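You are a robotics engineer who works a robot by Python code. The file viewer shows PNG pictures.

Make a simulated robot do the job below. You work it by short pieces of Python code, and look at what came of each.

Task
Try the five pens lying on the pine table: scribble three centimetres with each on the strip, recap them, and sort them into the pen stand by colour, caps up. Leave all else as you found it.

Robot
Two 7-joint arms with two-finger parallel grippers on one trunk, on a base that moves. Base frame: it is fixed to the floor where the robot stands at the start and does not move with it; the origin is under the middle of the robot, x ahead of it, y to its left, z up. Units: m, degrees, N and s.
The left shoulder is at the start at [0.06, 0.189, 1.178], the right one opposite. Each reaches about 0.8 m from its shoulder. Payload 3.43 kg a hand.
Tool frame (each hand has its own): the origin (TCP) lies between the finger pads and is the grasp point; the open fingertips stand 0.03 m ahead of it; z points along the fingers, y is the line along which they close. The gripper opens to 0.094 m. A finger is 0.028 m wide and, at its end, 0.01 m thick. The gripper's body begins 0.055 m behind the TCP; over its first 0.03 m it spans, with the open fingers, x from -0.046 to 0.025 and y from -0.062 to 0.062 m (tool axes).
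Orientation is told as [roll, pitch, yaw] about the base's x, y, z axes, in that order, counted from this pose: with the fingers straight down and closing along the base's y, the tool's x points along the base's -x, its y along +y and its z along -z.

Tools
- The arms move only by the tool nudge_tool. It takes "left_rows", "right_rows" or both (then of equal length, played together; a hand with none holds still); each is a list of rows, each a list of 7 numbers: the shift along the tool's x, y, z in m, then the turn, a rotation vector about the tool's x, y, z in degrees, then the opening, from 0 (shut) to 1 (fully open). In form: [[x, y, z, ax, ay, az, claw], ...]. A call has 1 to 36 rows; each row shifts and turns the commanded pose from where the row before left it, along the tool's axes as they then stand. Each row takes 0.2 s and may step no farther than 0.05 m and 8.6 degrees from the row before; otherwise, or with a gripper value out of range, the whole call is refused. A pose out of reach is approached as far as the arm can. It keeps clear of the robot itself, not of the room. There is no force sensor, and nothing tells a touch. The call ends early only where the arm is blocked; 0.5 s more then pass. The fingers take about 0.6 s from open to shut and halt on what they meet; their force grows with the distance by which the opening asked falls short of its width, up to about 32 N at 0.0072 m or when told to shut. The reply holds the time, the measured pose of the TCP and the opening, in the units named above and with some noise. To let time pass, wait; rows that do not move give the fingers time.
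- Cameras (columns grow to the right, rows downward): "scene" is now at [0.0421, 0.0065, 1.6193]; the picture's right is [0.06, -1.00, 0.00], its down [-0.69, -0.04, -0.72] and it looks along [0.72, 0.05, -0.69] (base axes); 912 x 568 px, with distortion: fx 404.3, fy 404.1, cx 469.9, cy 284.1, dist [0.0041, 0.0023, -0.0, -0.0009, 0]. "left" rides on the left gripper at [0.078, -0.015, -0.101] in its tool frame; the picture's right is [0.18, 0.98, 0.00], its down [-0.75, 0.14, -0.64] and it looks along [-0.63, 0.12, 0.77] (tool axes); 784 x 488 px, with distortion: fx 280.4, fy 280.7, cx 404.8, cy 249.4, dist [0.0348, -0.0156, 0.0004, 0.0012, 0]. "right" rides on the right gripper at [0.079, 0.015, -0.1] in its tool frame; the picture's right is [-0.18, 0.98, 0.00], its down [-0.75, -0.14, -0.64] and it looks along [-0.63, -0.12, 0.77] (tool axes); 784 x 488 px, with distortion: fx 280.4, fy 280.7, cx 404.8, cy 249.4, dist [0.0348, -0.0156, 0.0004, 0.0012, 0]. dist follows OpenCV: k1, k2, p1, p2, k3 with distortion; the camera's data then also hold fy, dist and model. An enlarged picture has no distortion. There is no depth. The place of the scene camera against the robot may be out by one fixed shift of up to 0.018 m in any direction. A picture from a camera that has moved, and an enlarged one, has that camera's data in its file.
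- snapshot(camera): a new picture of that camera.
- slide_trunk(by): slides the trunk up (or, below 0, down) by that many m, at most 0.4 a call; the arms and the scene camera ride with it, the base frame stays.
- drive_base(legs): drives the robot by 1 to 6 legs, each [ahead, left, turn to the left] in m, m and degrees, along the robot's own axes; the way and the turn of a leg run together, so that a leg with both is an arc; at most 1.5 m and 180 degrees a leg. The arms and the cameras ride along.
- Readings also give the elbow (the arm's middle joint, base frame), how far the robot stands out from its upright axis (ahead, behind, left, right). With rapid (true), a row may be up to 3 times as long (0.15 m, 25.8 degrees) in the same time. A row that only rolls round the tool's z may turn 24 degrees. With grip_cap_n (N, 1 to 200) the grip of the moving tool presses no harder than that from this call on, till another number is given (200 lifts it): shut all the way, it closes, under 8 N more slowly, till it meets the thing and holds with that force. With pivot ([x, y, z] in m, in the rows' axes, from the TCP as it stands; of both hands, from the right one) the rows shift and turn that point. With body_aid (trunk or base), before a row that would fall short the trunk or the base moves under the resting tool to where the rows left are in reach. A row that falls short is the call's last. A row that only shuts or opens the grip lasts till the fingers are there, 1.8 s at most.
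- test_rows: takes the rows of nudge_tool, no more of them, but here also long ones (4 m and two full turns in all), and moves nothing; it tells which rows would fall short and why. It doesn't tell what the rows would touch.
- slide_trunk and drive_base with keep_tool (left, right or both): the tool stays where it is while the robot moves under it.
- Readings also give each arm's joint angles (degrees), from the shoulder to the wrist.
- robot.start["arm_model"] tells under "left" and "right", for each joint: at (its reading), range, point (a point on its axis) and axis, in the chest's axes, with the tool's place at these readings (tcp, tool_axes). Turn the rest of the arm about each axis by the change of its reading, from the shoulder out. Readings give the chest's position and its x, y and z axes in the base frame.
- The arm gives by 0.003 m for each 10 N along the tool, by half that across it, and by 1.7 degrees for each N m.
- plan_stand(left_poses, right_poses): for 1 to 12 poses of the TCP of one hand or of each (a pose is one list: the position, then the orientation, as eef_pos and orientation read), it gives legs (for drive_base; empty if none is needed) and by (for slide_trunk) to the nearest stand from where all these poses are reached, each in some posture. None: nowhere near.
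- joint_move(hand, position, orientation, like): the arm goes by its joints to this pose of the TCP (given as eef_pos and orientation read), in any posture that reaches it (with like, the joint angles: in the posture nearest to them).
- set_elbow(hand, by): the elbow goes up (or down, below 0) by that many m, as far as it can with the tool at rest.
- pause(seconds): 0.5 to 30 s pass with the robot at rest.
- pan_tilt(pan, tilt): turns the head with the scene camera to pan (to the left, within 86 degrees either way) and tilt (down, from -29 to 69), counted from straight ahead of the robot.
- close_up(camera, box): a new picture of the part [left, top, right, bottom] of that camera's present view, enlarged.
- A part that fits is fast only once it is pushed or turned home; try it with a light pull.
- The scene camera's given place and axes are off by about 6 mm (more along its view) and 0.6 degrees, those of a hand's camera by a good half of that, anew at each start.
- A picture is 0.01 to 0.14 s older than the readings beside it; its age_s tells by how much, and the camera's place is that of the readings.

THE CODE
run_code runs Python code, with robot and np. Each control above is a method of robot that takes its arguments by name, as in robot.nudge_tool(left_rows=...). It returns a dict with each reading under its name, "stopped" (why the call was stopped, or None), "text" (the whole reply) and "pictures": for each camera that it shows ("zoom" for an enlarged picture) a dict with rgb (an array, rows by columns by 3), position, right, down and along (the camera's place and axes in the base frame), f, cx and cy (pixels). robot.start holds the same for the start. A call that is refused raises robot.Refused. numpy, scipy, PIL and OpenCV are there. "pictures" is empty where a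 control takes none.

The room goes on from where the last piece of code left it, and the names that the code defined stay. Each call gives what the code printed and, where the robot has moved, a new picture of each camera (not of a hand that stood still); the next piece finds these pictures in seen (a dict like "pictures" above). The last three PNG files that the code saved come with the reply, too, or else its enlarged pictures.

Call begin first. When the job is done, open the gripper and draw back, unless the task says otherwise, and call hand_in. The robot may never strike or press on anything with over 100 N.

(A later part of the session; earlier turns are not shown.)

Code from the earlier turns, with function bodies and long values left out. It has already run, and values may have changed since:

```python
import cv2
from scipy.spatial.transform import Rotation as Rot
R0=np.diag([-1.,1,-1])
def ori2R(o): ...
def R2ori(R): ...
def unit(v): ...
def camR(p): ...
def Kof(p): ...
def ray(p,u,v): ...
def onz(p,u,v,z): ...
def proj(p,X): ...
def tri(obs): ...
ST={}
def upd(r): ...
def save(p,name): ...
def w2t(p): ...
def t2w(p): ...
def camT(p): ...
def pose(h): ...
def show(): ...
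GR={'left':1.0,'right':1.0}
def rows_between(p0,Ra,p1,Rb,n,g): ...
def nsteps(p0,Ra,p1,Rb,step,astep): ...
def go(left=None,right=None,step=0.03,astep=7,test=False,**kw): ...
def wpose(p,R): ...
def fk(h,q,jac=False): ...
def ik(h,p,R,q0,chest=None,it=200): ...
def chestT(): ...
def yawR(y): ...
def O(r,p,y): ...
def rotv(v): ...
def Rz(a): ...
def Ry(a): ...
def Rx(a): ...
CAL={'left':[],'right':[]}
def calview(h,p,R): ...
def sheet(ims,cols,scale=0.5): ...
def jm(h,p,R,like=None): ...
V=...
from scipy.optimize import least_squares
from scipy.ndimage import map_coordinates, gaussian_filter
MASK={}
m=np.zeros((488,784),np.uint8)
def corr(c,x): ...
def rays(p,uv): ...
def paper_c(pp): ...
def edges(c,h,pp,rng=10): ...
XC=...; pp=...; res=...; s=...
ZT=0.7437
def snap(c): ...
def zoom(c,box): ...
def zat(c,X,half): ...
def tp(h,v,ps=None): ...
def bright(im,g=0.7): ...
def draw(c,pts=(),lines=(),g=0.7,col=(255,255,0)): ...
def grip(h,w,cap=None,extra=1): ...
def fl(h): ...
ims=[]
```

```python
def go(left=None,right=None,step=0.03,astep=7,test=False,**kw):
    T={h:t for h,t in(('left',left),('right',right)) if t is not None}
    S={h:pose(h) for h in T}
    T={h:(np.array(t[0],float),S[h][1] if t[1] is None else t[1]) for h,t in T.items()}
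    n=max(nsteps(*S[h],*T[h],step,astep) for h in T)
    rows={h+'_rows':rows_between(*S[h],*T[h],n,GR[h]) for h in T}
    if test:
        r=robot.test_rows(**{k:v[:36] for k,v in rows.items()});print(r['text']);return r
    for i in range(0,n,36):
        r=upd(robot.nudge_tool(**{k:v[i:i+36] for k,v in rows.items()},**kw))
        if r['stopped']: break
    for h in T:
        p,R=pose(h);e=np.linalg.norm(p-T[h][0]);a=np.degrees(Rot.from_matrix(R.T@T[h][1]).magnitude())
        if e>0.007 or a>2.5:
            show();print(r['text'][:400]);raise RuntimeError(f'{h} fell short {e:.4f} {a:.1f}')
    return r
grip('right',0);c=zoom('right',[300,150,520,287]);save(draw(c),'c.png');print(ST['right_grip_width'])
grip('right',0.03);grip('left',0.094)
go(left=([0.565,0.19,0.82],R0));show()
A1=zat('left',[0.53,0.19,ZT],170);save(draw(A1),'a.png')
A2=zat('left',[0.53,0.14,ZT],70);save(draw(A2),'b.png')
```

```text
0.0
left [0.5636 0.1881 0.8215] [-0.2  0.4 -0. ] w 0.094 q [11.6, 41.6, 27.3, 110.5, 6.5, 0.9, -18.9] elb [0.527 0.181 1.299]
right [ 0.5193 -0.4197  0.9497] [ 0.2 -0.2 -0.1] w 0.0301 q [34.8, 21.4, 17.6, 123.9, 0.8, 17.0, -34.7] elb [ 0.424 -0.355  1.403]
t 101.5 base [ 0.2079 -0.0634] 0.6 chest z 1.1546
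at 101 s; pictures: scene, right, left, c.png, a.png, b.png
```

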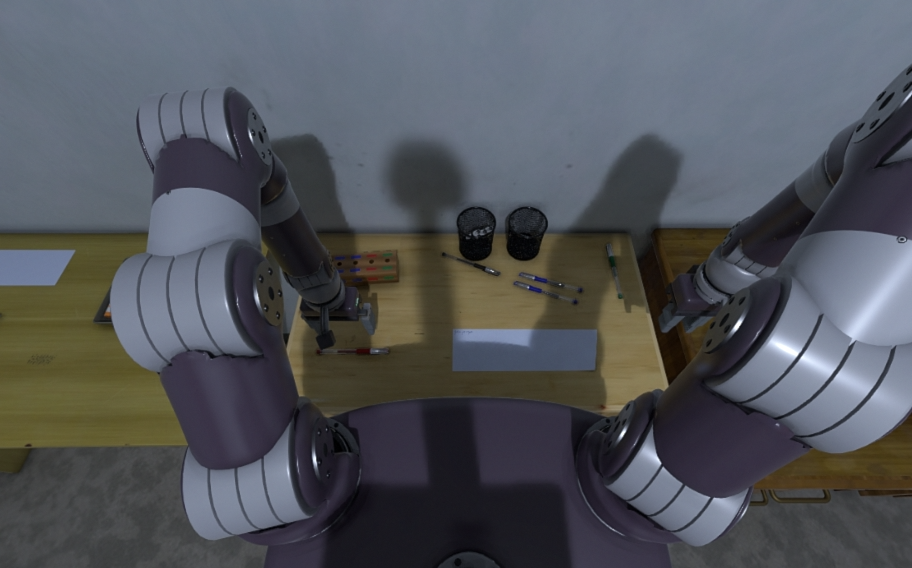

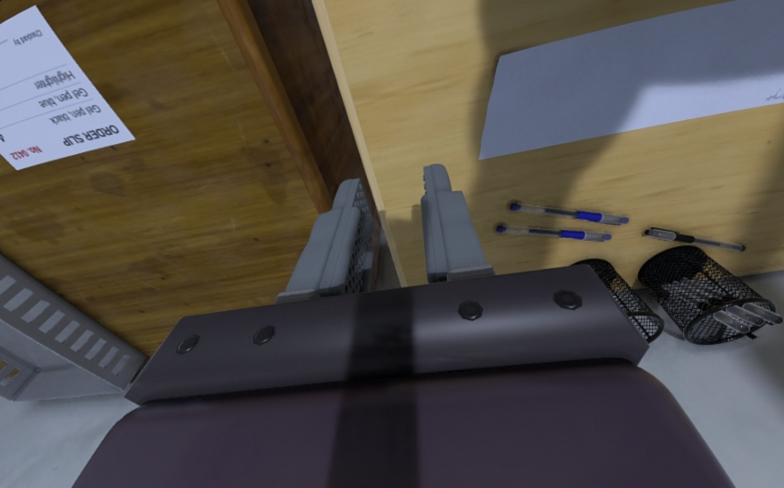

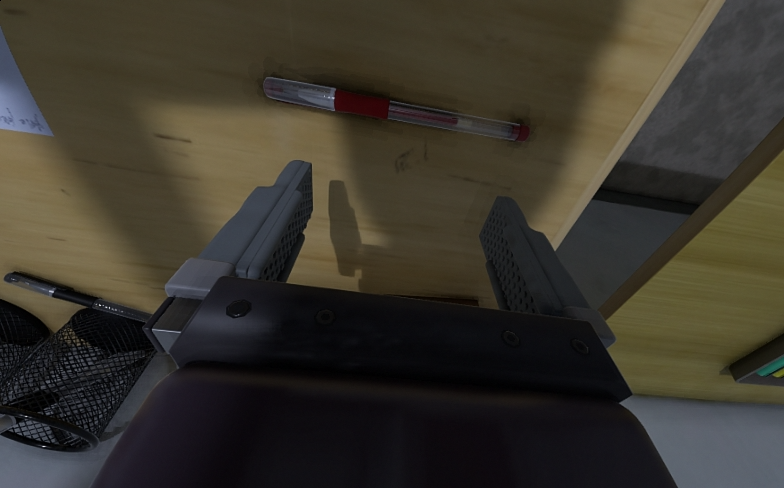

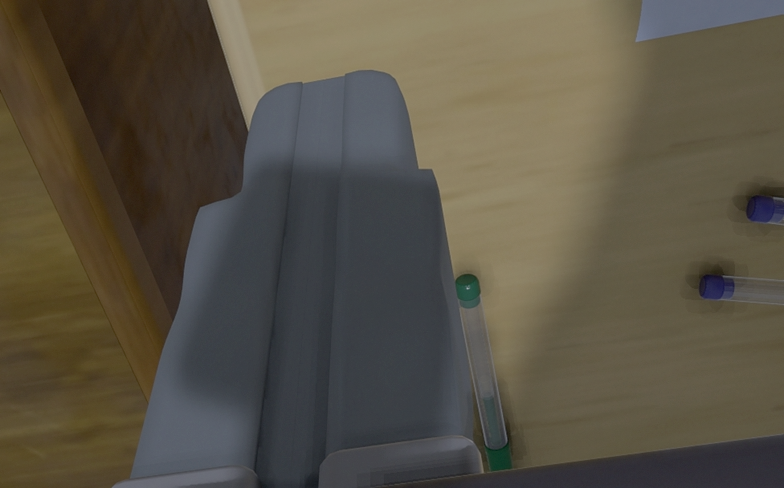

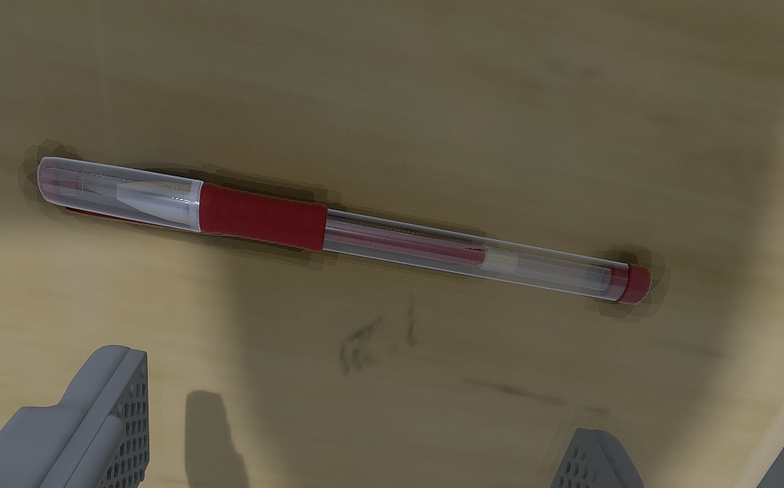

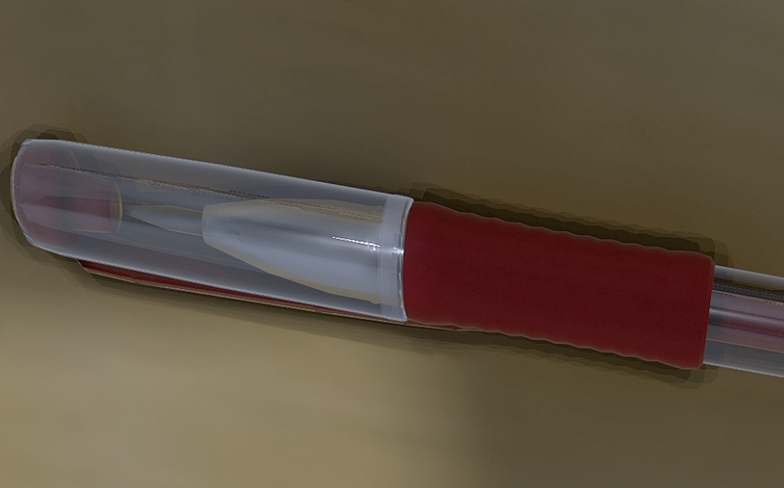

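```python
zc=ZT+0.0056
rear=onz(A1,651,285,zc);cape=onz(A1,38,178,zc);u=unit(cape-rear)
print(rear,cape,np.linalg.norm(cape-rear))
for n,c,uv in(('plug',A1,(629,282)),('grip0',A2,(710,313)),('mouth',A2,(408,260)),('cone end',A2,(203,221)),('tip',A2,(120,208)),('capend',A2,(12,190))):
    print(n,(onz(c,*uv,zc)-rear)@u)
def dia(c,a,b,X): 
    o,d1=ray(c,*a);_,d2=ray(c,*b);return np.linalg.norm(d1-d2)*np.linalg.norm(X-o)
print('cap mouth',dia(A2,(414,198),(406,321),rear+u*.113),'cap top',dia(A2,(50,141),(42,251),rear+u*.147),'grip',dia(A2,(700,252),(692,368),rear+u*.083),'barrel',dia(A1,(500,241),(494,280),rear+u*.04),'plug',dia(A1,(640,266),(634,304),rear))
def frame(d,a,phi):
    # tool frame whose line (sin a,0,cos a) is along d; phi = roll of the hand's plane about d, from above toward the robot
    d=unit(d);up=unit(np.array([0,0,1.])-d*d[2]);s=np.cross(d,up)
    if s[0]>0: s=-s
    n=np.cos(np.radians(phi))*up+np.sin(np.radians(phi))*s
    a=np.radians(a);z=d*np.cos(a)-n*np.sin(a);x=d*np.sin(a)+n*np.cos(a)
    return np.stack([x,np.cross(z,x),z],1)
def udir(pitch,yaw=0): return Rz(yaw)@np.array([0,np.cos(np.radians(pitch)),-np.sin(np.radians(pitch))])
C=np.array([0.60,-0.04,0.93]) # cap mouth
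for pitch in(0,15,25):
    u=udir(pitch);print('pitch',pitch)
    for a,phi in((90,0),(90,-25),(45,0),(45,-15),(40,0)):
        R=frame(u,a,phi);q,e=ik('right',C-u*0.055-R[:,2]*0.015,R,[0,25,28,110,30,20,70]);print(' R',a,phi,q.round(),round(e,4))
    for b,phi in((50,45),(50,60),(50,80)):
        R=frame(-u,b,phi);q,e=ik('left',C+u*0.02-R[:,2]*0.015,R,[0,25,28,110,-40,-60,-40]);print(' L',b,phi,q.round(),round(e,4))
for y in(0.133,0.28):
    q,e=ik('left',[0.73,y,0.89],Ry(-50)@R0,[0,25,28,110,0,-30,0]);print('ins',q.round(),e)
```

```text
[0.5262 0.2578 0.7493] [0.5309 0.1046 0.7493] 0.15323939617847857
plug 0.005951027639464744
grip0 0.08501534529322972
mouth 0.11532571450002796
cone end 0.13521724519170414
tip 0.1431396297883587
capend 0.15332353884120603
cap mouth 0.010990695746655612 cap top 0.009648660577674875 grip 0.010598238237755733 barrel 0.009067293055113267 plug 0.00918893693813382
pitch 0
 R 90 0 [-25.  30.  16. 108.  -0.  26. 116.] 0.0
 R 90 -25 [-20.  53.  -6.  98.  10.  54. 104.] 0.0284
 R 45 0 [  0.  28.  33. 105.  77.  46.  19.] 0.0
 R 45 -15 [  0.  41.  18. 104.  62.  53.  42.] 0.0
 R 40 0 [  2.  31.  34. 104.  79.  51.  15.] 0.0
 L 50 45 [ -1.  26.  43. 121. -45. -64. 114.] 0.0
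 L 50 60 [ -1.  28.  54. 115. -40. -81.  98.] 0.0
 L 50 80 [  -1.   35.   65.  102.  -40. -100.   82.] 0.0
pitch 15
 R 90 0 [-33.  33.  14. 102. -19.  41. 139.] 0.0
 R 90 -25 [-26.  57. -11.  93.  -1.  54. 121.] 0.0888
 R 45 0 [ -8.  24.  25. 111.  65.  33.  39.] 0.0
 R 45 -15 [ -7.  34.  15. 107.  50.  43.  63.] 0.0
 R 40 0 [ -5.  25.  27. 109.  70.  37.  32.] 0.0
 L 50 45 [  5.  37.  43. 116. -57. -78. 119.] 0.0
 L 50 60 [  4.  39.  55. 108. -50. -92. 105.] 0.0
 L 50 80 [  -1.   44.   68.   92.  -44. -110.   92.] 0.0
pitch 25
 R 90 0 [-37.  38.  11.  98. -25.  52. 147.] 0.0
 R 90 -25 [-30.  59. -11.  86.  -7.  54. 130.] 0.1481
 R 45 0 [-14.  24.  19. 113.  47.  27.  62.] 0.0
 R 45 -15 [-13.  32.  12. 107.  37.  40.  81.] 0.0
 R 40 0 [-12.  24.  21. 112.  57.  30.  50.] 0.0
 L 50 45 [   9.   -9.   94.   66.  -71.  -74. -171.] 0.1847
 L 50 60 [   5.   47.   54.  103.  -55. -100.  109.] 0.0
 L 50 80 [  -2.   45.   77.   78.  -43. -114.  102.] 0.0007
ins [  1.  36.  39. 101.  -2. -47.   0.] 2.0292180722788442e-16
ins [ 26.  42.  32.  97. -31. -42.   6.] 2.8857939977328503e-16
at 101 s; pictures: none, as the robot has not moved
```

```python
def err(h,p,R):
    a,Ra=pose(h);return (np.array(p)-a),np.degrees(Rot.from_matrix(R@Ra.T).as_rotvec())
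def fine(h,p,R,tol=0.0004,n=4,verbose=False,**kw):
    for i in range(n):
        e,a=err(h,p,R)
        if verbose: print('  err',e*1e3,a)
        if np.linalg.norm(e)<tol and np.linalg.norm(a)<0.35: break
        go(**{h:(p,R)},**kw)
    e,a=err(h,p,R);print(h,'err mm',(e*1e3).round(1),'deg',a.round(2))
def pickR(u):
    x=unit([u[0],u[1],0]);z=np.array([0,0,-1.]);return np.stack([x,np.cross(z,x),z],1)
go(left=([0.56,0.28,0.93],None))
RV=Rz(-80)@Ry(-45)@R0
q,e=ik('left',[0.50,0.40,0.90],RV,[50,30,30,110,-80,-50,0]);print(q,e)
jm('left',[0.50,0.40,0.90],RV,q);show()
rear=onz(A1,651,285,zc);cape=onz(A1,38,178,zc);u=unit(cape-rear)
G=rear+u*0.06;RP=pickR(u)
go(right=([0.56,-0.1,0.92],Rz(45)@R0))
go(right=([G[0],G[1],0.83],RP));fine('right',[G[0],G[1],0.80],RP,verbose=True);show()
c=zat('right',G,150);save(draw(c,[rear,cape,G],[[rear,cape]]),'a.png')
```

```text
[  62.8522   57.5279   14.1089   76.7245 -153.8573  -72.3245   19.1087] 1.3995075243776272e-16
left [0.4995 0.4006 0.8996] [ -0.2 -44.9 -79.9] w 0.094 q [62.9, 60.2, 6.9, 81.9, -153.9, -71.6, 18.8] elb [0.396 0.393 1.26 ]
right [ 0.5197 -0.4192  0.9504] [ 0.2 -0.1 -0.1] w 0.0301 q [34.7, 23.2, 13.5, 126.1, 0.7, 17.0, -34.5] elb [ 0.424 -0.355  1.403]
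t 106.6 base [ 0.2079 -0.0634] 0.6 chest z 1.1511
  err [  0.3467   0.2919 -29.5   ] [-0.0967 -0.1032 -0.2723]
  err [ 1.583  -0.8878  0.3   ] [ 0.1029 -0.097   0.0279]
  err [-1.6756  0.3934 -0.6   ] [ 0.0029 -0.1     0.1278]
  err [0.2155 0.2391 0.3   ] [ 0.003  -0.1     0.0278]
right err mm [ 1.4 -0.5 -1.7] deg [0.29 0.51 0.13]
left [0.4993 0.4009 0.8997] [ -0.2 -44.8 -79.9] w 0.094 q [62.8, 59.9, 7.0, 82.3, -153.8, -71.4, 18.8] elb [0.394 0.389 1.262]
right [0.5266 0.1983 0.8017] [-0.5  0.3 91.6] w 0.0301 q [-59.9, 74.3, 3.8, 62.0, -0.7, 39.6, -30.4] elb [0.428 0.023 1.191]
t 115.2 base [ 0.2079 -0.0634] 0.6 chest z 1.1506
at 115 s; pictures: scene, right, left, a.png
```

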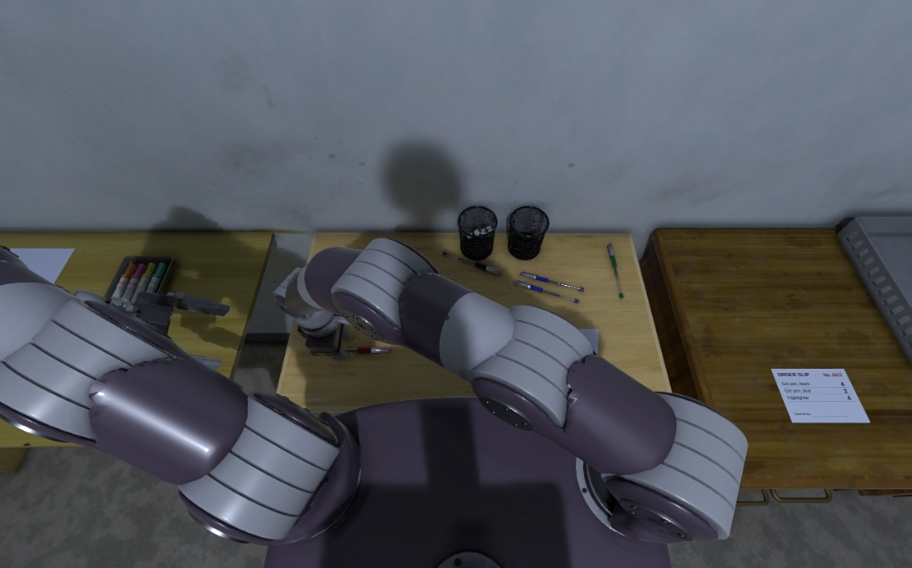

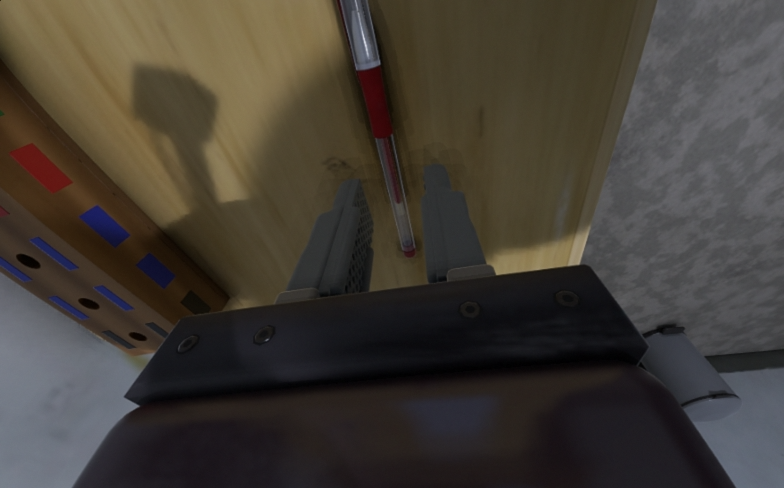

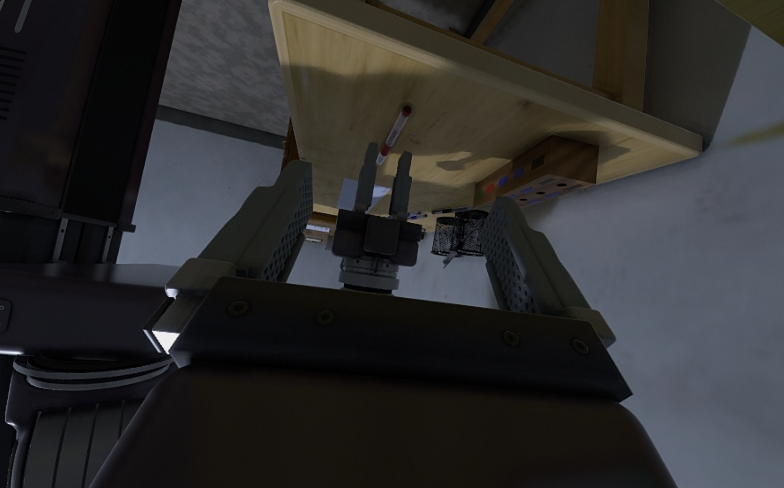

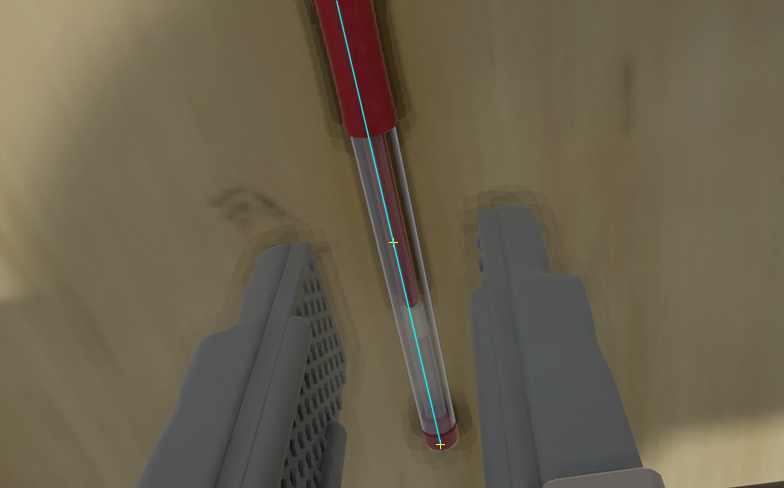

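```python
def gray(c): return cv2.cvtColor(c['rgb'],cv2.COLOR_RGB2GRAY).astype(np.float32)
def track(c0,c1,uv,hw=40,sr=60):
    u,v=int(uv[0]),int(uv[1]);T=gray(c0)[v-hw:v+hw+1,u-hw:u+hw+1];g=gray(c1)
    u0,v0=max(0,u-hw-sr),max(0,v-hw-sr);S=g[v0:v+hw+sr+1,u0:u+hw+sr+1]
    M=cv2.matchTemplate(S,T,cv2.TM_CCOEFF_NORMED);_,s,_,(a,b)=cv2.minMaxLoc(M)
    def sub(m): return 0.5*(m[0]-m[2])/(m[0]-2*m[1]+m[2]) if len(m)==3 else 0
    return np.array([u0+a+hw+sub(M[b,a-1:a+2]),v0+b+hw+sub(M[b-1:b+2,a])]),s
box=[300,80,500,204]
c0=zoom('right',box);uv0=(318,222);X0=onz(c0,*uv0,zc);p00=pose('right')[0]
save(draw(c0,[X0]),'a.png')
def probe(tag):
    c=zoom('right',box);uv,s=track(c0,c,uv0);X=onz(c,*uv,zc);p,R=pose('right')
    print(tag,'read',((p-p00)*1e3).round(1),R2ori(R).round(1),'px',(uv-uv0).round(1),'feature shift mm',((X-X0)*1e3).round(2)[:2],ST['right_joint angles'],ST['chest position'][2],ST['time'])
for i in range(2): upd(robot.pause(seconds=0.5));probe('pause')
for i in range(5): upd(robot.nudge_tool(right_rows=[[0,0,0,0,0,0,GR['right']]]));probe('zero ')
upd(robot.pause(seconds=1));probe('pause')
for i in range(4): upd(robot.nudge_tool(right_rows=[[0,0.0005,0,0,0,0,GR['right']]]));probe('y+.5 ')
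for i in range(4): upd(robot.nudge_tool(right_rows=[[0,-0.0005,0,0,0,0,GR['right']]]+[[0,0,0,0,0,0,GR['right']]]*3));probe('y-.5 ')
```

```text
pause read [ 0.2 -0.1  0. ] [-0.5  0.3 91.7] px [1.2 0.5] feature shift mm [0.02 0.03] [-59.9, 74.3, 3.8, 62.0, -0.7, 39.7, -30.5] 1.1505 115.7
pause read [ 0.2 -0.1  0. ] [-0.5  0.3 91.7] px [1.8 1.8] feature shift mm [0.05 0.17] [-59.9, 74.3, 3.8, 62.0, -0.7, 39.7, -30.5] 1.1505 116.2
zero  read [ 0.3 -0.1  0. ] [-0.5  0.3 91.7] px [1.8 1.3] feature shift mm [0.05 0.12] [-59.9, 74.3, 3.8, 62.0, -0.7, 39.7, -30.5] 1.1505 116.5
zero  read [ 0.2 -0.1  0. ] [-0.5  0.3 91.7] px [1.8 1.8] feature shift mm [0.05 0.17] [-59.9, 74.3, 3.8, 62.0, -0.7, 39.7, -30.5] 1.1505 116.8
zero  read [ 0.3 -0.1  0. ] [-0.4  0.3 91.7] px [1.8 1.8] feature shift mm [0.05 0.17] [-59.9, 74.3, 3.8, 62.0, -0.7, 39.7, -30.5] 1.1505 117.1
zero  read [ 0.3 -0.1  0. ] [-0.5  0.3 91.7] px [1.8 1.3] feature shift mm [0.05 0.11] [-59.9, 74.3, 3.8, 62.0, -0.7, 39.7, -30.5] 1.1505 117.4
zero  read [ 0.2 -0.1  0. ] [-0.5  0.3 91.7] px [1.8 1.7] feature shift mm [0.06 0.15] [-59.9, 74.3, 3.8, 62.0, -0.7, 39.7, -30.5] 1.1505 117.7
pause read [ 0.3 -0.1  0. ] [-0.5  0.3 91.7] px [1.8 1.4] feature shift mm [0.05 0.12] [-59.9, 74.3, 3.8, 62.0, -0.7, 39.7, -30.5] 1.1505 118.7
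y+.5  read [ 0.3 -0.1  0. ] [-0.5  0.3 91.7] px [1.7 1.4] feature shift mm [0.05 0.12] [-59.9, 74.3, 3.8, 62.0, -0.7, 39.7, -30.5] 1.1505 119.0
y+.5  read [ 0.2 -0.1  0. ] [-0.5  0.3 91.7] px [1.8 1.7] feature shift mm [0.06 0.16] [-59.9, 74.3, 3.8, 62.0, -0.7, 39.7, -30.5] 1.1505 119.3
y+.5  read [-2.8 -0.1 -0.3] [-0.5  0.3 91.6] px [-7.   3.2] feature shift mm [ 1.81 -0.6 ] [-60.0, 74.2, 3.9, 62.2, -0.7, 39.5, -30.4] 1.1505 119.7
y+.5  read [-2.9 -0.1 -0.3] [-0.5  0.3 91.7] px [-7.2  4. ] feature shift mm [ 1.74 -0.45] [-60.0, 74.2, 3.9, 62.2, -0.7, 39.5, -30.4] 1.1505 120.0
y-.5  read [-3.  -0.1 -0.3] [-0.5  0.3 91.7] px [-8.3  4.2] feature shift mm [ 1.75 -0.51] [-60.0, 74.1, 3.9, 62.2, -0.7, 39.5, -30.4] 1.1505 120.9
y-.5  read [ 0.  -1.2 -0.6] [-0.5  0.3 91.7] px [-2.1  2.4] feature shift mm [ 0.19 -0.36] [-60.0, 74.3, 3.8, 62.1, -0.7, 39.6, -30.4] 1.1505 121.8
y-.5  read [ 0.  -1.2 -0.6] [-0.5  0.3 91.7] px [-2.1  2.4] feature shift mm [ 0.19 -0.35] [-60.0, 74.3, 3.8, 62.1, -0.7, 39.6, -30.4] 1.1505 122.7
y-.5  read [ 0.4  0.6 -1.3] [-0.5  0.3 91.7] px [4.1 1. ] feature shift mm [ 1.27 -0.39] [-59.9, 74.4, 3.8, 61.9, -0.7, 39.7, -30.5] 1.1505 123.6
at 124 s; pictures: scene, a.png
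```

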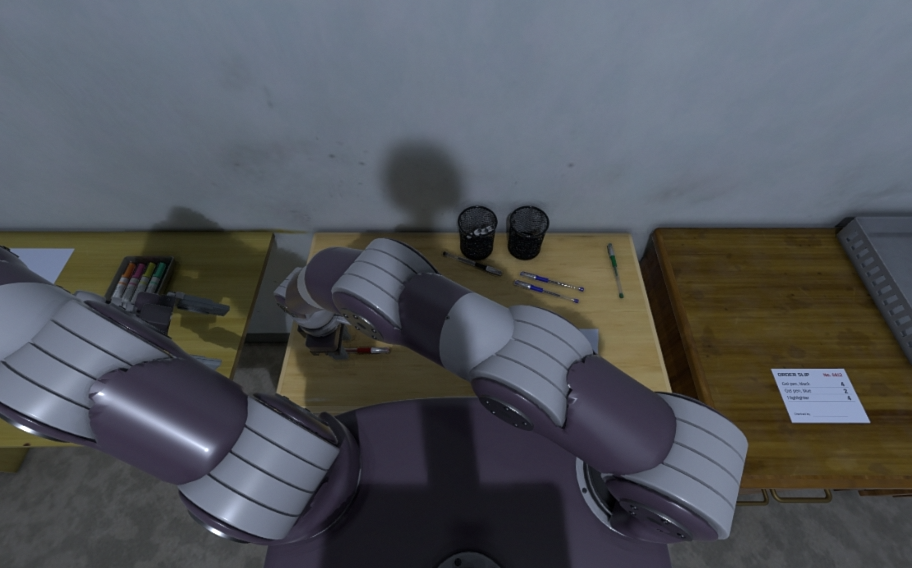

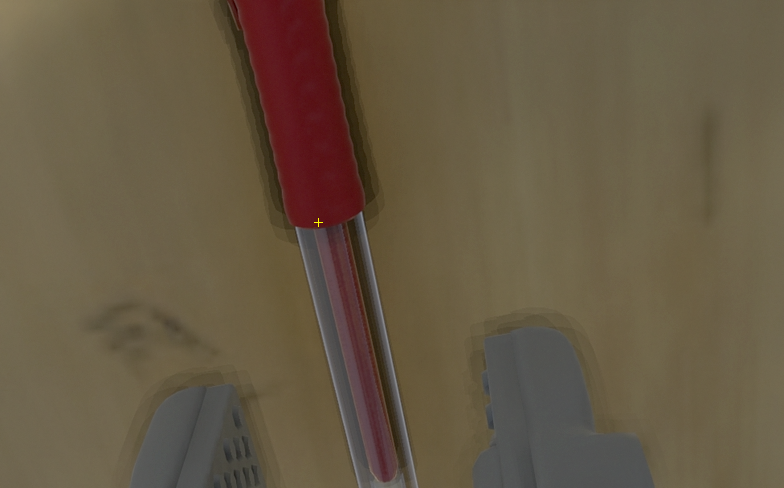

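```python
g=GR['right'];Z=[0,0,0,0,0,0,g]
def row(x=0,y=0,z=0): return [x,y,z,0,0,0,g]
def probe(tag):
    c=zoom('right',box);uv,s=track(c0,c,uv0);p,R=pose('right');cc,Rc=chestT();P,_=fk('right',ST['right_joint angles'])
    tr=-(onz(c0,*uv,zc)-X0)
    print(tag,'true',(tr*1e3).round(2)[:2],'read',((p-p00)*1e3).round(1),'cam',((c['position']-c0['position'])*1e3).round(1),'fk',((P-Pf0)*1e3).round(1),'chest',((cc-cc0)*1e3).round(1),ST['time'])
Pf0=fk('right',ST['right_joint angles'])[0];cc0=chestT()[0]
for d in([0,.003,0],[0,-.003,0],[.003,0,0],[-.003,0,0],[0,0,-.003],[0,0,-.003],[0,0,-.01],[0,0,-.01],[0,.01,0],[0,-.01,0],[0,.003,0],[0,-.003,0]):
    d=np.array(d,float)
    upd(robot.nudge_tool(right_rows=[row(*d),Z,row(*-d),Z,Z]));probe(str(d*1e3))
upd(robot.pause(seconds=1));probe('pause')
```

```text
[0. 3. 0.] true [ 0.76 -0.35] read [ 0.6  0.6 -1.4] cam [ 2.3 -0.2 -1. ] fk [0.2 0.3 0.3] chest [ 0.1 -0.   0. ] 124.7
[ 0. -3.  0.] true [ 0.84 -0.11] read [ 0.7 -1.6  0.6] cam [ 2.3 -0.7  0.1] fk [ 0.7 -0.6  0.8] chest [0. 0. 0.] 125.8
[3. 0. 0.] true [0.57 0.16] read [-0.  -0.3 -0.5] cam [0.9 0.4 0.2] fk [0.4 0.6 0.1] chest [ 0.1 -0.   0. ] 126.9
[-3.  0.  0.] true [1.17 0.56] read [ 1.3 -0.   0.1] cam [ 2.   0.9 -0.3] fk [0.5 0.8 1.1] chest [ 0.1 -0.   0. ] 128.0
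[ 0.  0. -3.] true [0.67 0.54] read [ 0.9 -0.2  0. ] cam [ 1.5  0.8 -0.4] fk [0.6 1.1 1.3] chest [ 0.1 -0.   0. ] 129.1
[ 0.  0. -3.] true [1.42 0.32] read [ 1.6 -0.4  0.5] cam [2.2 0.5 0.1] fk [1.2 0.3 1.3] chest [ 0.1 -0.   0. ] 130.2
[  0.   0. -10.] true [-0.31  1.1 ] read [-1.   0.3 -0.2] cam [1.1 2.1 0.1] fk [-0.5  0.9  0.9] chest [0.  0.  0.1] 131.3
[  0.   0. -10.] true [-0.34 -0.11] read [-0.6  0.2  0.2] cam [ 1.2  0.3 -0.2] fk [-0.6  0.8  0.6] chest [-0.  -0.1  0.1] 132.5
[ 0. 10.  0.] true [0.42 0.09] read [ 0.2 -0.2  1. ] cam [ 1.6 -0.7  1.3] fk [0.  0.  0.8] chest [0. 0. 0.] 133.6
[  0. -10.   0.] true [ 0.28 -0.13] read [ 0.3 -0.3  0.5] cam [ 1.6 -0.9  0.8] fk [0.5 0.8 1.5] chest [ 0.2 -0.1  0. ] 134.7
[0. 3. 0.] true [ 1.15 -0.39] read [ 1.5 -0.8 -0.2] cam [ 1.8 -0.4 -0.8] fk [ 1.  -0.1  0.4] chest [ 0.1 -0.   0. ] 135.7
[ 0. -3.  0.] true [0.79 0.38] read [ 0.3 -1.3 -0.2] cam [ 1.6  1.6 -0.2] fk [0.5 0.8 1.8] chest [ 0.1 -0.   0. ] 136.8
pause true [0.83 0.22] read [ 0.4 -1.4 -0.2] cam [ 1.7  1.7 -0.2] fk [0.5 0.8 1.8] chest [0. 0. 0.] 137.8
at 138 s; pictures: scene, 201_zoom.png, 203_zoom.png, 205_zoom.png
```

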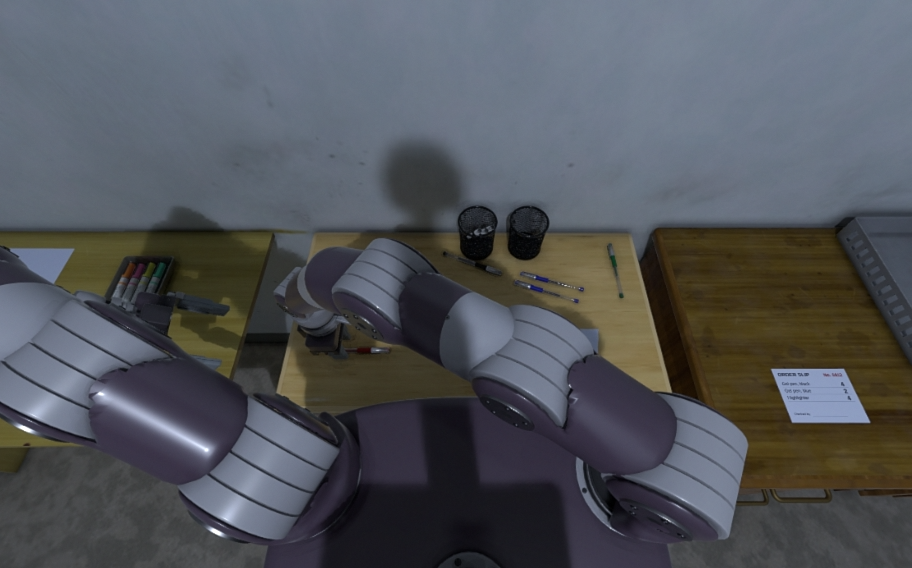

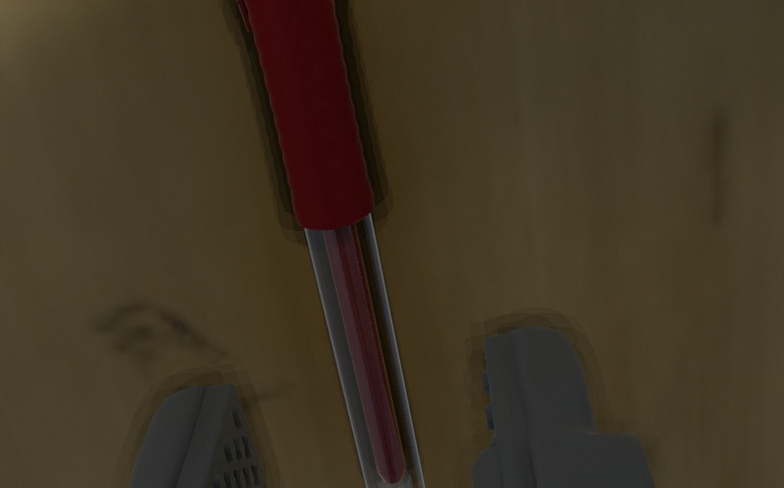

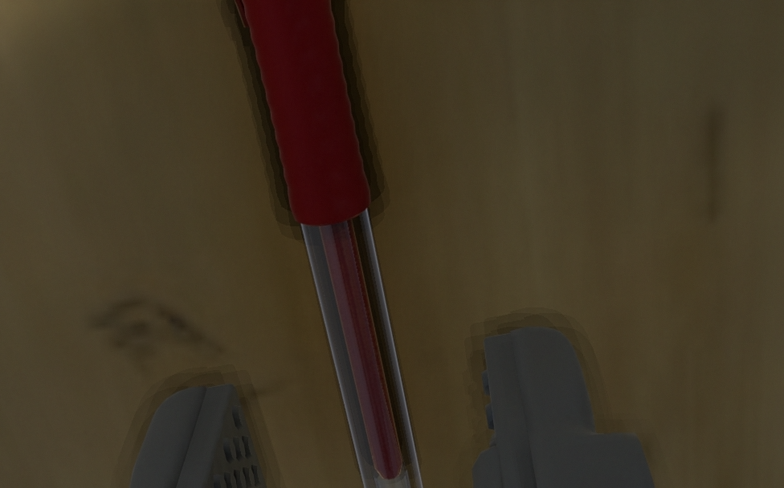

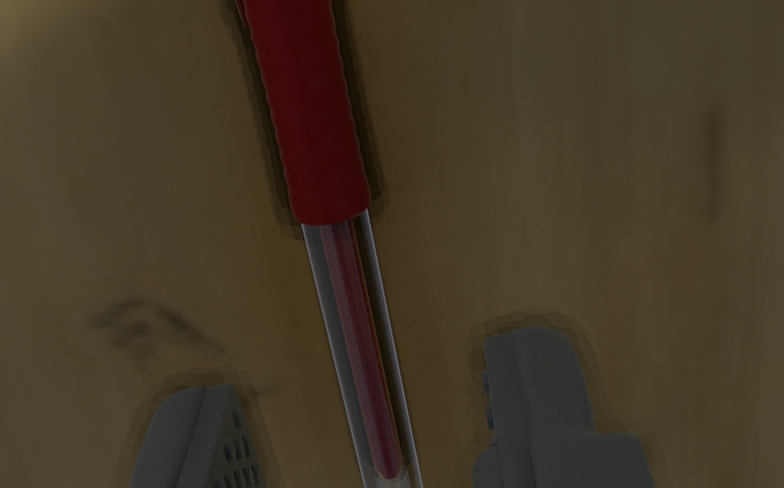

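```python
MNT={}
for h in CAL:
    ts=np.array([ps[1].T@(c['position']-ps[0]) for c,ps in CAL[h]]);rs=Rot.from_matrix([ps[1].T@camR(c) for c,ps in CAL[h]]);rm=rs.mean()
    MNT[h]=(ts.mean(0),rm.as_matrix());print(h,ts.mean(0),ts.std(0)*1e3,np.degrees((rm.inv()*rs).as_rotvec()).std(0))
CMD={h:pose(h) for h in('left','right')}
def jm(h,p,R,like=None):
    w=wpose(p,R);kw={} if like is None else dict(like=[float(x) for x in like])
    r=upd(robot.joint_move(hand=h,position=w[:3],orientation=w[3:],**kw));CMD[h]=(np.array(p,float),R.copy());return r
def resid(h):
    p,R=pose(h);return (p-CMD[h][0])*1e3,np.degrees(Rot.from_matrix(R@CMD[h][1].T).as_rotvec())
def go(left=None,right=None,step=0.03,astep=7,test=False,settle=0,lim=0.007,**kw):
    T={h:t for h,t in(('left',left),('right',right)) if t is not None}
    S={h:CMD[h] for h in T}
    T={h:(np.array(t[0],float),S[h][1] if t[1] is None else t[1]) for h,t in T.items()}
    n=max(nsteps(*S[h],*T[h],step,astep) for h in T)
    rows={h+'_rows':rows_between(*S[h],*T[h],n,GR[h])+[[0,0,0,0,0,0,GR[h]]]*settle for h in T}
    if test:
        r=robot.test_rows(**{k:v[:36] for k,v in rows.items()});print(r['text']);return r
    for i in range(0,n+settle,36):
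        r=upd(robot.nudge_tool(**{k:v[i:i+36] for k,v in rows.items()},**kw))
        if r['stopped']: break
    for h in T: CMD[h]=T[h]
    for h in T:
        e,a=resid(h)
        if np.linalg.norm(e)>lim*1e3 or np.linalg.norm(a)>3 or r['stopped']:
            show();print(r['text'][:300]);CMD[h]=pose(h);raise RuntimeError(f'{h} fell short {e} {a}')
    return r
def rel(h,d,**kw): return go(**{h:(CMD[h][0]+np.array(d,float),None)},**kw)
def rs(*hs):
    for h in hs or('left','right'):
        e,a=resid(h);print(h,'resid',e.round(1),a.round(2),'w',ST[h+'_grip_width'],'q',ST[h+'_joint angles'])
def fuse(c,pic):
    q=camT(pic)
    if c in MNT:
        p,R=pose(c);t,M=MNT[c];Rg=camR(q)
        Rf=Rot.from_matrix([Rg,R@M]).mean().as_matrix();q['position']=(q['position']+p+R@t)/2
        q['right'],q['down'],q['along']=Rf.T
        Rt=Rf@M.T;q['tool']=(q['position']-Rt@t,Rt)
    q=corr(q,XC[c]);q['poses']={h:pose(h) for h in('left','right')};q['cmd']=dict(CMD);return q
def snap(c): return fuse(c,robot.snapshot(camera=c)['pictures'][c])
def zoom(c,box): return fuse(c,robot.close_up(camera=c,box=[int(round(b)) for b in box])['pictures']['zoom'])
jm('right',[G[0],G[1],0.81],RP,ST['right_joint angles']);rs('right')
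CMD['left']=(np.array([0.50,0.40,0.90]),RV)
go(left=([0.51,0.37,0.83],RV));rs('left')
go(right=([G[0],G[1],ZT+0.030+0.005],RP),step=0.01,settle=1);rs('right')
c=zat('right',G,110);a=draw(c,[rear,cape,G],[[rear,cape]])
d=zat('left',G,66);b=draw(d,[rear,G],fl('right'),g=0.55)
save(sheet([a,b[::-1,::-1]],2,1),'a.png')
```

```text
left [ 0.0782 -0.0145 -0.1016] [1.2808 0.6596 0.9878] [0.0576 0.0872 0.075 ]
right [ 0.0782  0.0143 -0.1   ] [0.9837 1.1756 0.8621] [0.0797 0.0864 0.0486]
right resid [ 1.   0.  -0.4] [-0.2   0.09 -0.03] w 0.0301 q [-59.5, 73.3, 4.2, 61.5, 0.0, 41.1, -31.4]
left resid [ 0.6 -0.1 -0.5] [ 0.17  0.17 -0.04] w 0.094 q [59.8, 67.0, 10.6, 80.0, -150.0, -63.4, 15.8]
right resid [ 0.7 -0.1 -0.7] [-0.2   0.09 -0.03] w 0.0301 q [-59.6, 78.2, 4.3, 57.6, 0.0, 40.1, -31.4]
at 141 s; pictures: scene, right, left, a.png
```

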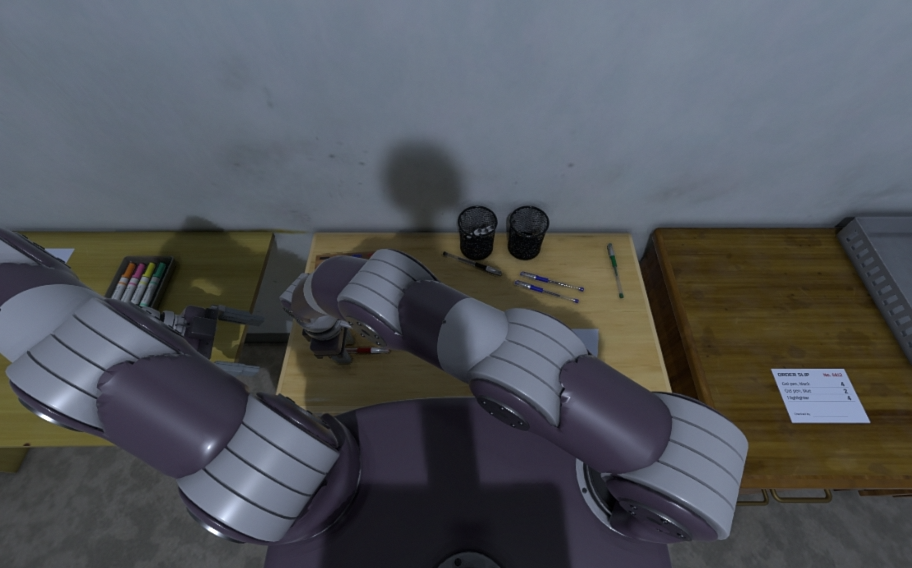

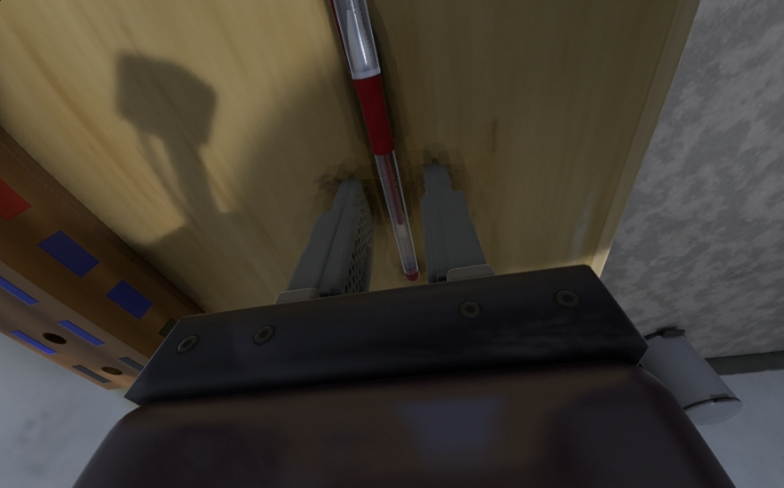

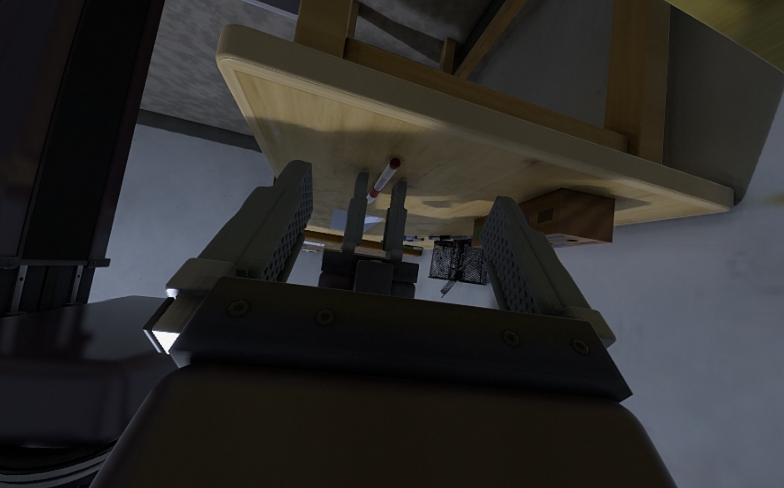

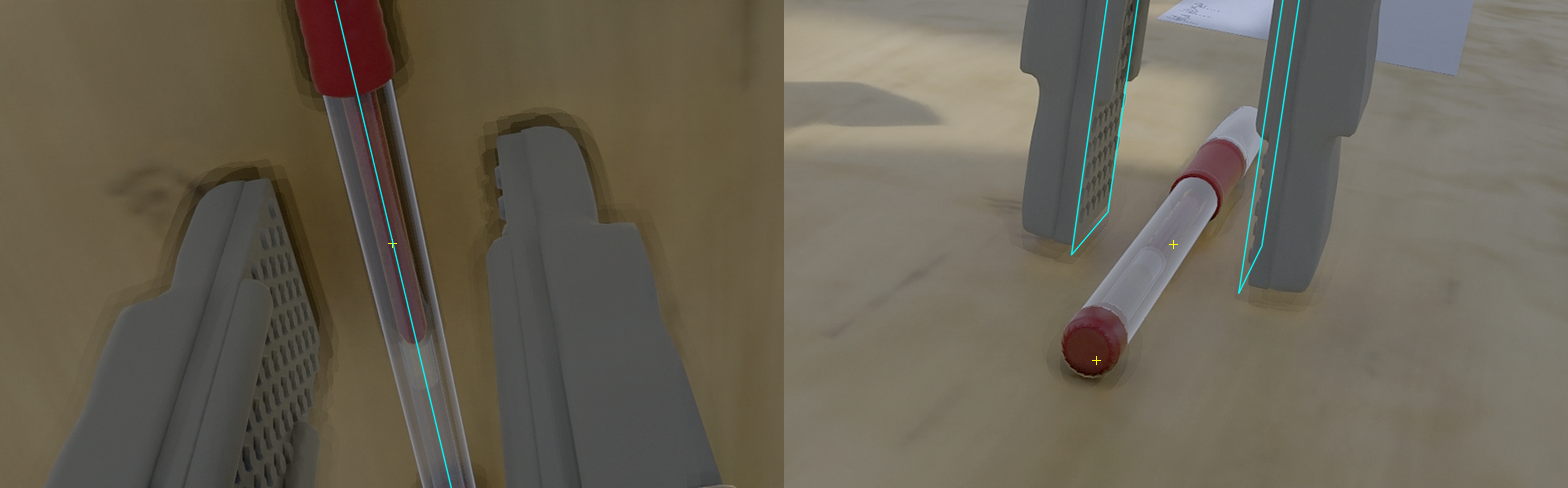

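```python
go(right=([G[0]-0.0003,G[1],ZT+0.030+0.0008],RP),step=0.002,settle=1);rs('right')
grip('right',0,cap=15);rs('right')
grip('right',0,cap=200);rs('right')
d=zat('left',G,66);b1=draw(d,[rear,G],fl('right'),g=0.55)
rel('right',[0,0,0.04],step=0.01,settle=1);rs('right')
c=zat('right',tp('right',[0.02,0,0.025]),200);a=draw(c,[],[tp('right',[[-.06,0,.0252],[.093,0,.0252]])])
d=zat('left',tp('right',[0,0,0.025]),66);b=draw(d,[],fl('right'),g=0.55)
save(sheet([b1[::-1,::-1],b[::-1,::-1],a],2,1),'a.png')
```

```text
right resid [-0.6 -0.1 -0. ] [-0.2   0.09 -0.03] w 0.0301 q [-59.6, 78.7, 4.3, 57.2, 0.0, 39.9, -31.3]
right resid [-0.7 -0.  -0. ] [-0.29 -0.21 -0.13] w 0.008 q [-59.7, 78.5, 4.4, 57.4, -0.3, 39.5, -31.0]
right resid [-0.6 -0.1 -0. ] [-0.3  -0.11 -0.13] w 0.008 q [-59.7, 78.5, 4.4, 57.5, -0.3, 39.5, -31.0]
right resid [ 0.3 -0.2  0.3] [-0.29 -0.21 -0.13] w 0.008 q [-59.7, 72.2, 4.8, 61.9, -0.3, 41.0, -31.0]
at 146 s; pictures: scene, right, a.png
```

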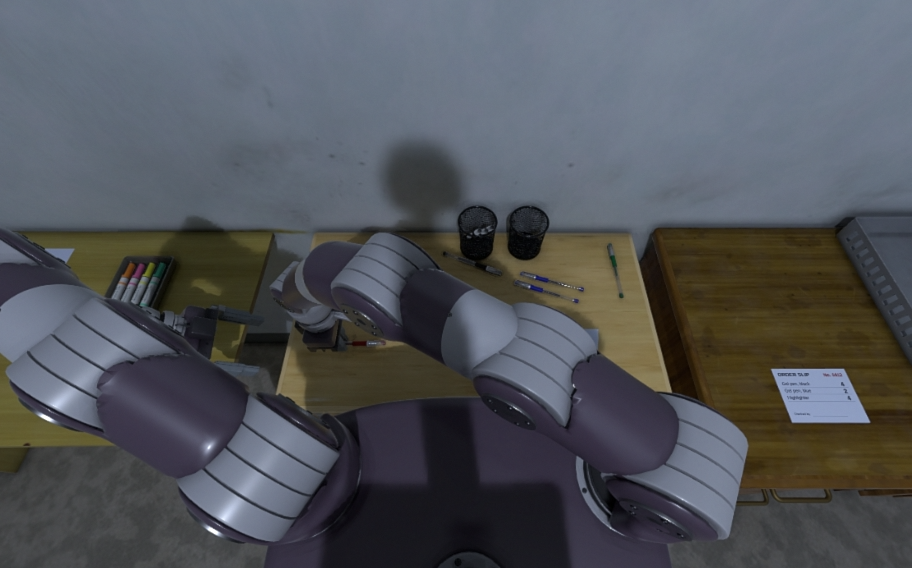

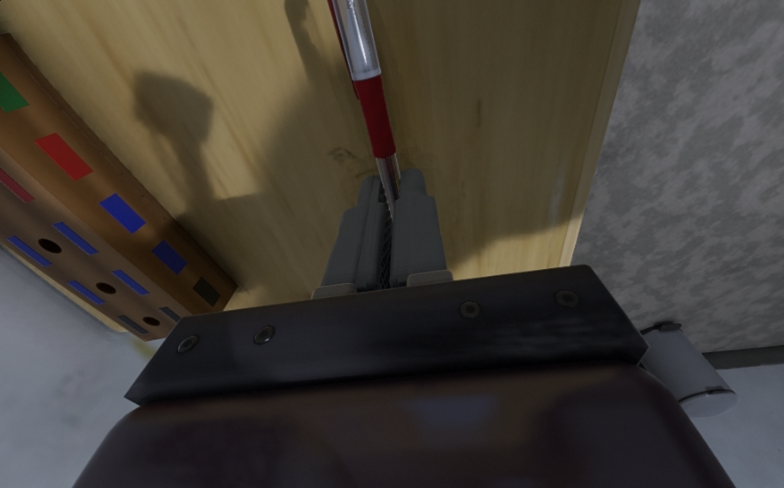

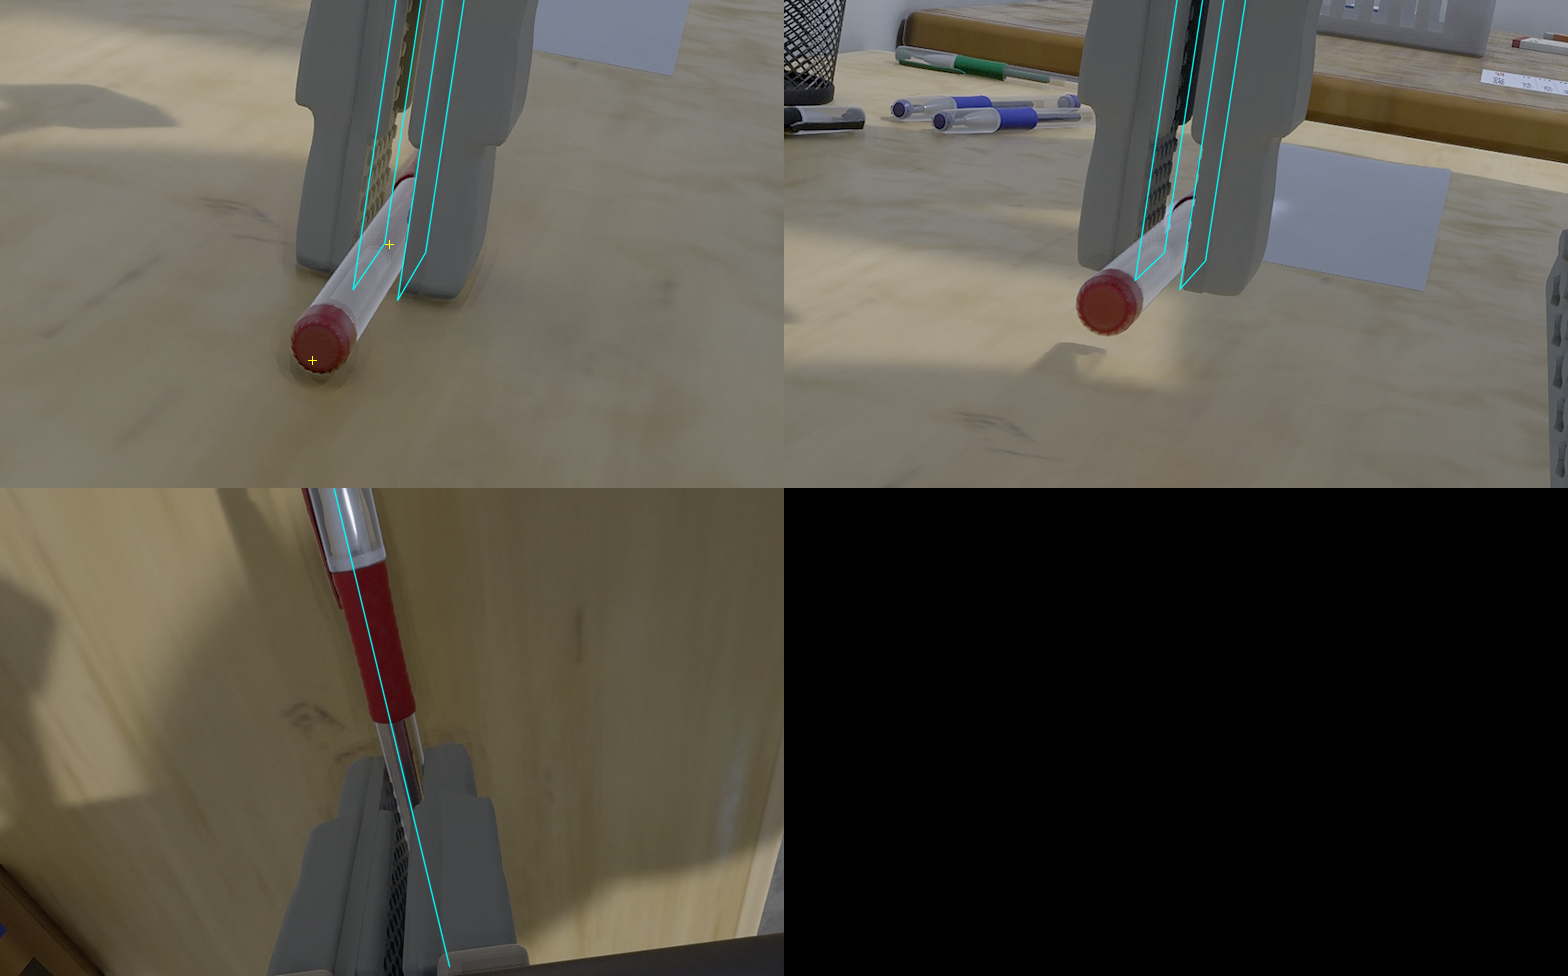

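```python
S_GRIP,S_MOUTH,S_CONE,S_TIP,S_END=0.085,0.1153,0.1352,0.1431,0.1533
def ih(a,s_ref,ref,sign):
    # pen in hand: (rear point, direction rear->cap) in tool axes
    d=np.array([np.sin(np.radians(a)),0,np.cos(np.radians(a))])*sign
    return np.array(ref,float)-d*s_ref,d
IH_PICK=ih(90,0.06,[0,0,0.0245],1);A_R=42;B_L=50
IH_R=ih(A_R,0.078,[0.014,0,0.024],1);IH_L=ih(B_L,S_MOUTH+0.007,[0.014,0,0.024],-1)
def place(IH,s,X,u,phi):
    r0,d=IH;sg=1 if d[0]>0 else -1;a=np.degrees(np.arctan2(d[0]*sg,d[2]*sg))
    R=frame(np.array(u)*sg,a,phi);return np.array(X)-R@(r0+d*s),R
def penline(IH,ps,ss): return np.array([ps[0]+ps[1]@(IH[0]+IH[1]*s) for s in ss])
QL=[0,30,55,110,-40,-85,95];QR=[-10,25,25,110,55,30,50]
C=np.array([0.60,-0.04,0.93]);u0=udir(0)
go(left=([0.51,0.36,0.95],None),right=([0.54,0.15,0.92],RP))
go(right=([0.58,-0.05,0.95],Rz(0)@R0))
pr,Rr_=place(IH_PICK,S_MOUTH,C,u0,-10);go(right=(pr,Rr_));rs('right')
pl,Rl=place(IH_L,S_MOUTH,C,u0,80)
grip('left',0.04)
pre=pl-Rl[:,2]*0.05+np.array([0,0.06,0])
q,e=ik('left',pre,Rl,QL);print(q,e)
jm('left',pre,Rl,q);rs('left')
go(left=(pl-Rl[:,2]*0.05,Rl),settle=1);rs()
def views(X,hl=110,hr=110,lines=(),pts=(),hs=76):
    global VL,VR,VS
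    VL=zat('left',X,hl);VR=zat('right',X,hr);VS=zat('scene',X,hs)
    save(sheet([draw(VL,pts,lines,0.6),draw(VR,pts,lines,0.6)],2,1),'a.png');save(draw(VS,pts,lines,0.6),'b.png')
views(C,150,150,[penline(IH_PICK,CMD['right'],[0,S_END])],penline(IH_PICK,CMD['right'],[0,S_GRIP,S_MOUTH,S_END]))
```

```text
right resid [ 1.6 -0.5 -0.5] [-0.2  0.3 -0.1] w 0.008 q [-22.4, 32.9, 14.8, 99.8, 5.7, 42.0, 108.5]
[ 33.8137  38.2676  58.4363 109.9233 -73.1187 -89.7444  70.7535] 1.9616313730893399e-16
left resid [0.9 0.2 0.5] [0.07 0.08 0.16] w 0.0404 q [34.4, 37.8, 57.1, 112.4, -73.5, -89.8, 70.3]
left [0.5519 0.0453 0.9395] [-82.3   6.4  50.5] w 0.0404 q [20.7, 39.6, 59.8, 112.3, -61.7, -97.6, 68.5] elb [0.504 0.217 1.217]
right [ 0.6055 -0.0955  0.9537] [-10.1  -0.1 -89.8] w 0.008 q [-22.5, 37.1, 7.0, 104.6, 5.8, 40.8, 108.3] elb [ 0.484 -0.162  1.369]
t 157.1 base [ 0.2079 -0.0634] 0.6 chest z 1.1519
time: 157.1
left_eef_pos: [0.6019, -0.2057, 0.9395]
left_orientation: [-82.3, 6.4, 73.6]
left_grip_width: 0.0404
left_joint angles: [20.7, 39.6, 59.8, 112.3, -61.7, -97.6, 68.5]
left_elbow: [0.4903, -0.0669, 1.2174]
left hand out of reach, approached as far as the arm can: row 2 (row 2: the arm woul
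Traceback (most recent call last):
  File "code24", line 23, in <module>
    go(left=(pl-Rl[:,2]*0.05,Rl),settle=1);rs()
    ~~^^^^^^^^^^^^^^^^^^^^^^^^^^^^^^^^^^^^
  File "code22", line 27, in go
    show();print(r['text'][:300]);CMD[h]=pose(h);raise RuntimeError(f'{h} fell short {e} {a}')
                                                 ^^^^^^^^^^^^^^^^^^^^^^^^^^^^^^^^^^^^^^^^^^^^^
RuntimeError: left fell short [-1.1142 20.0011  1.219 ] [0.0113 0.0001 0.0679]
at 157 s; pictures: scene, right, left
```

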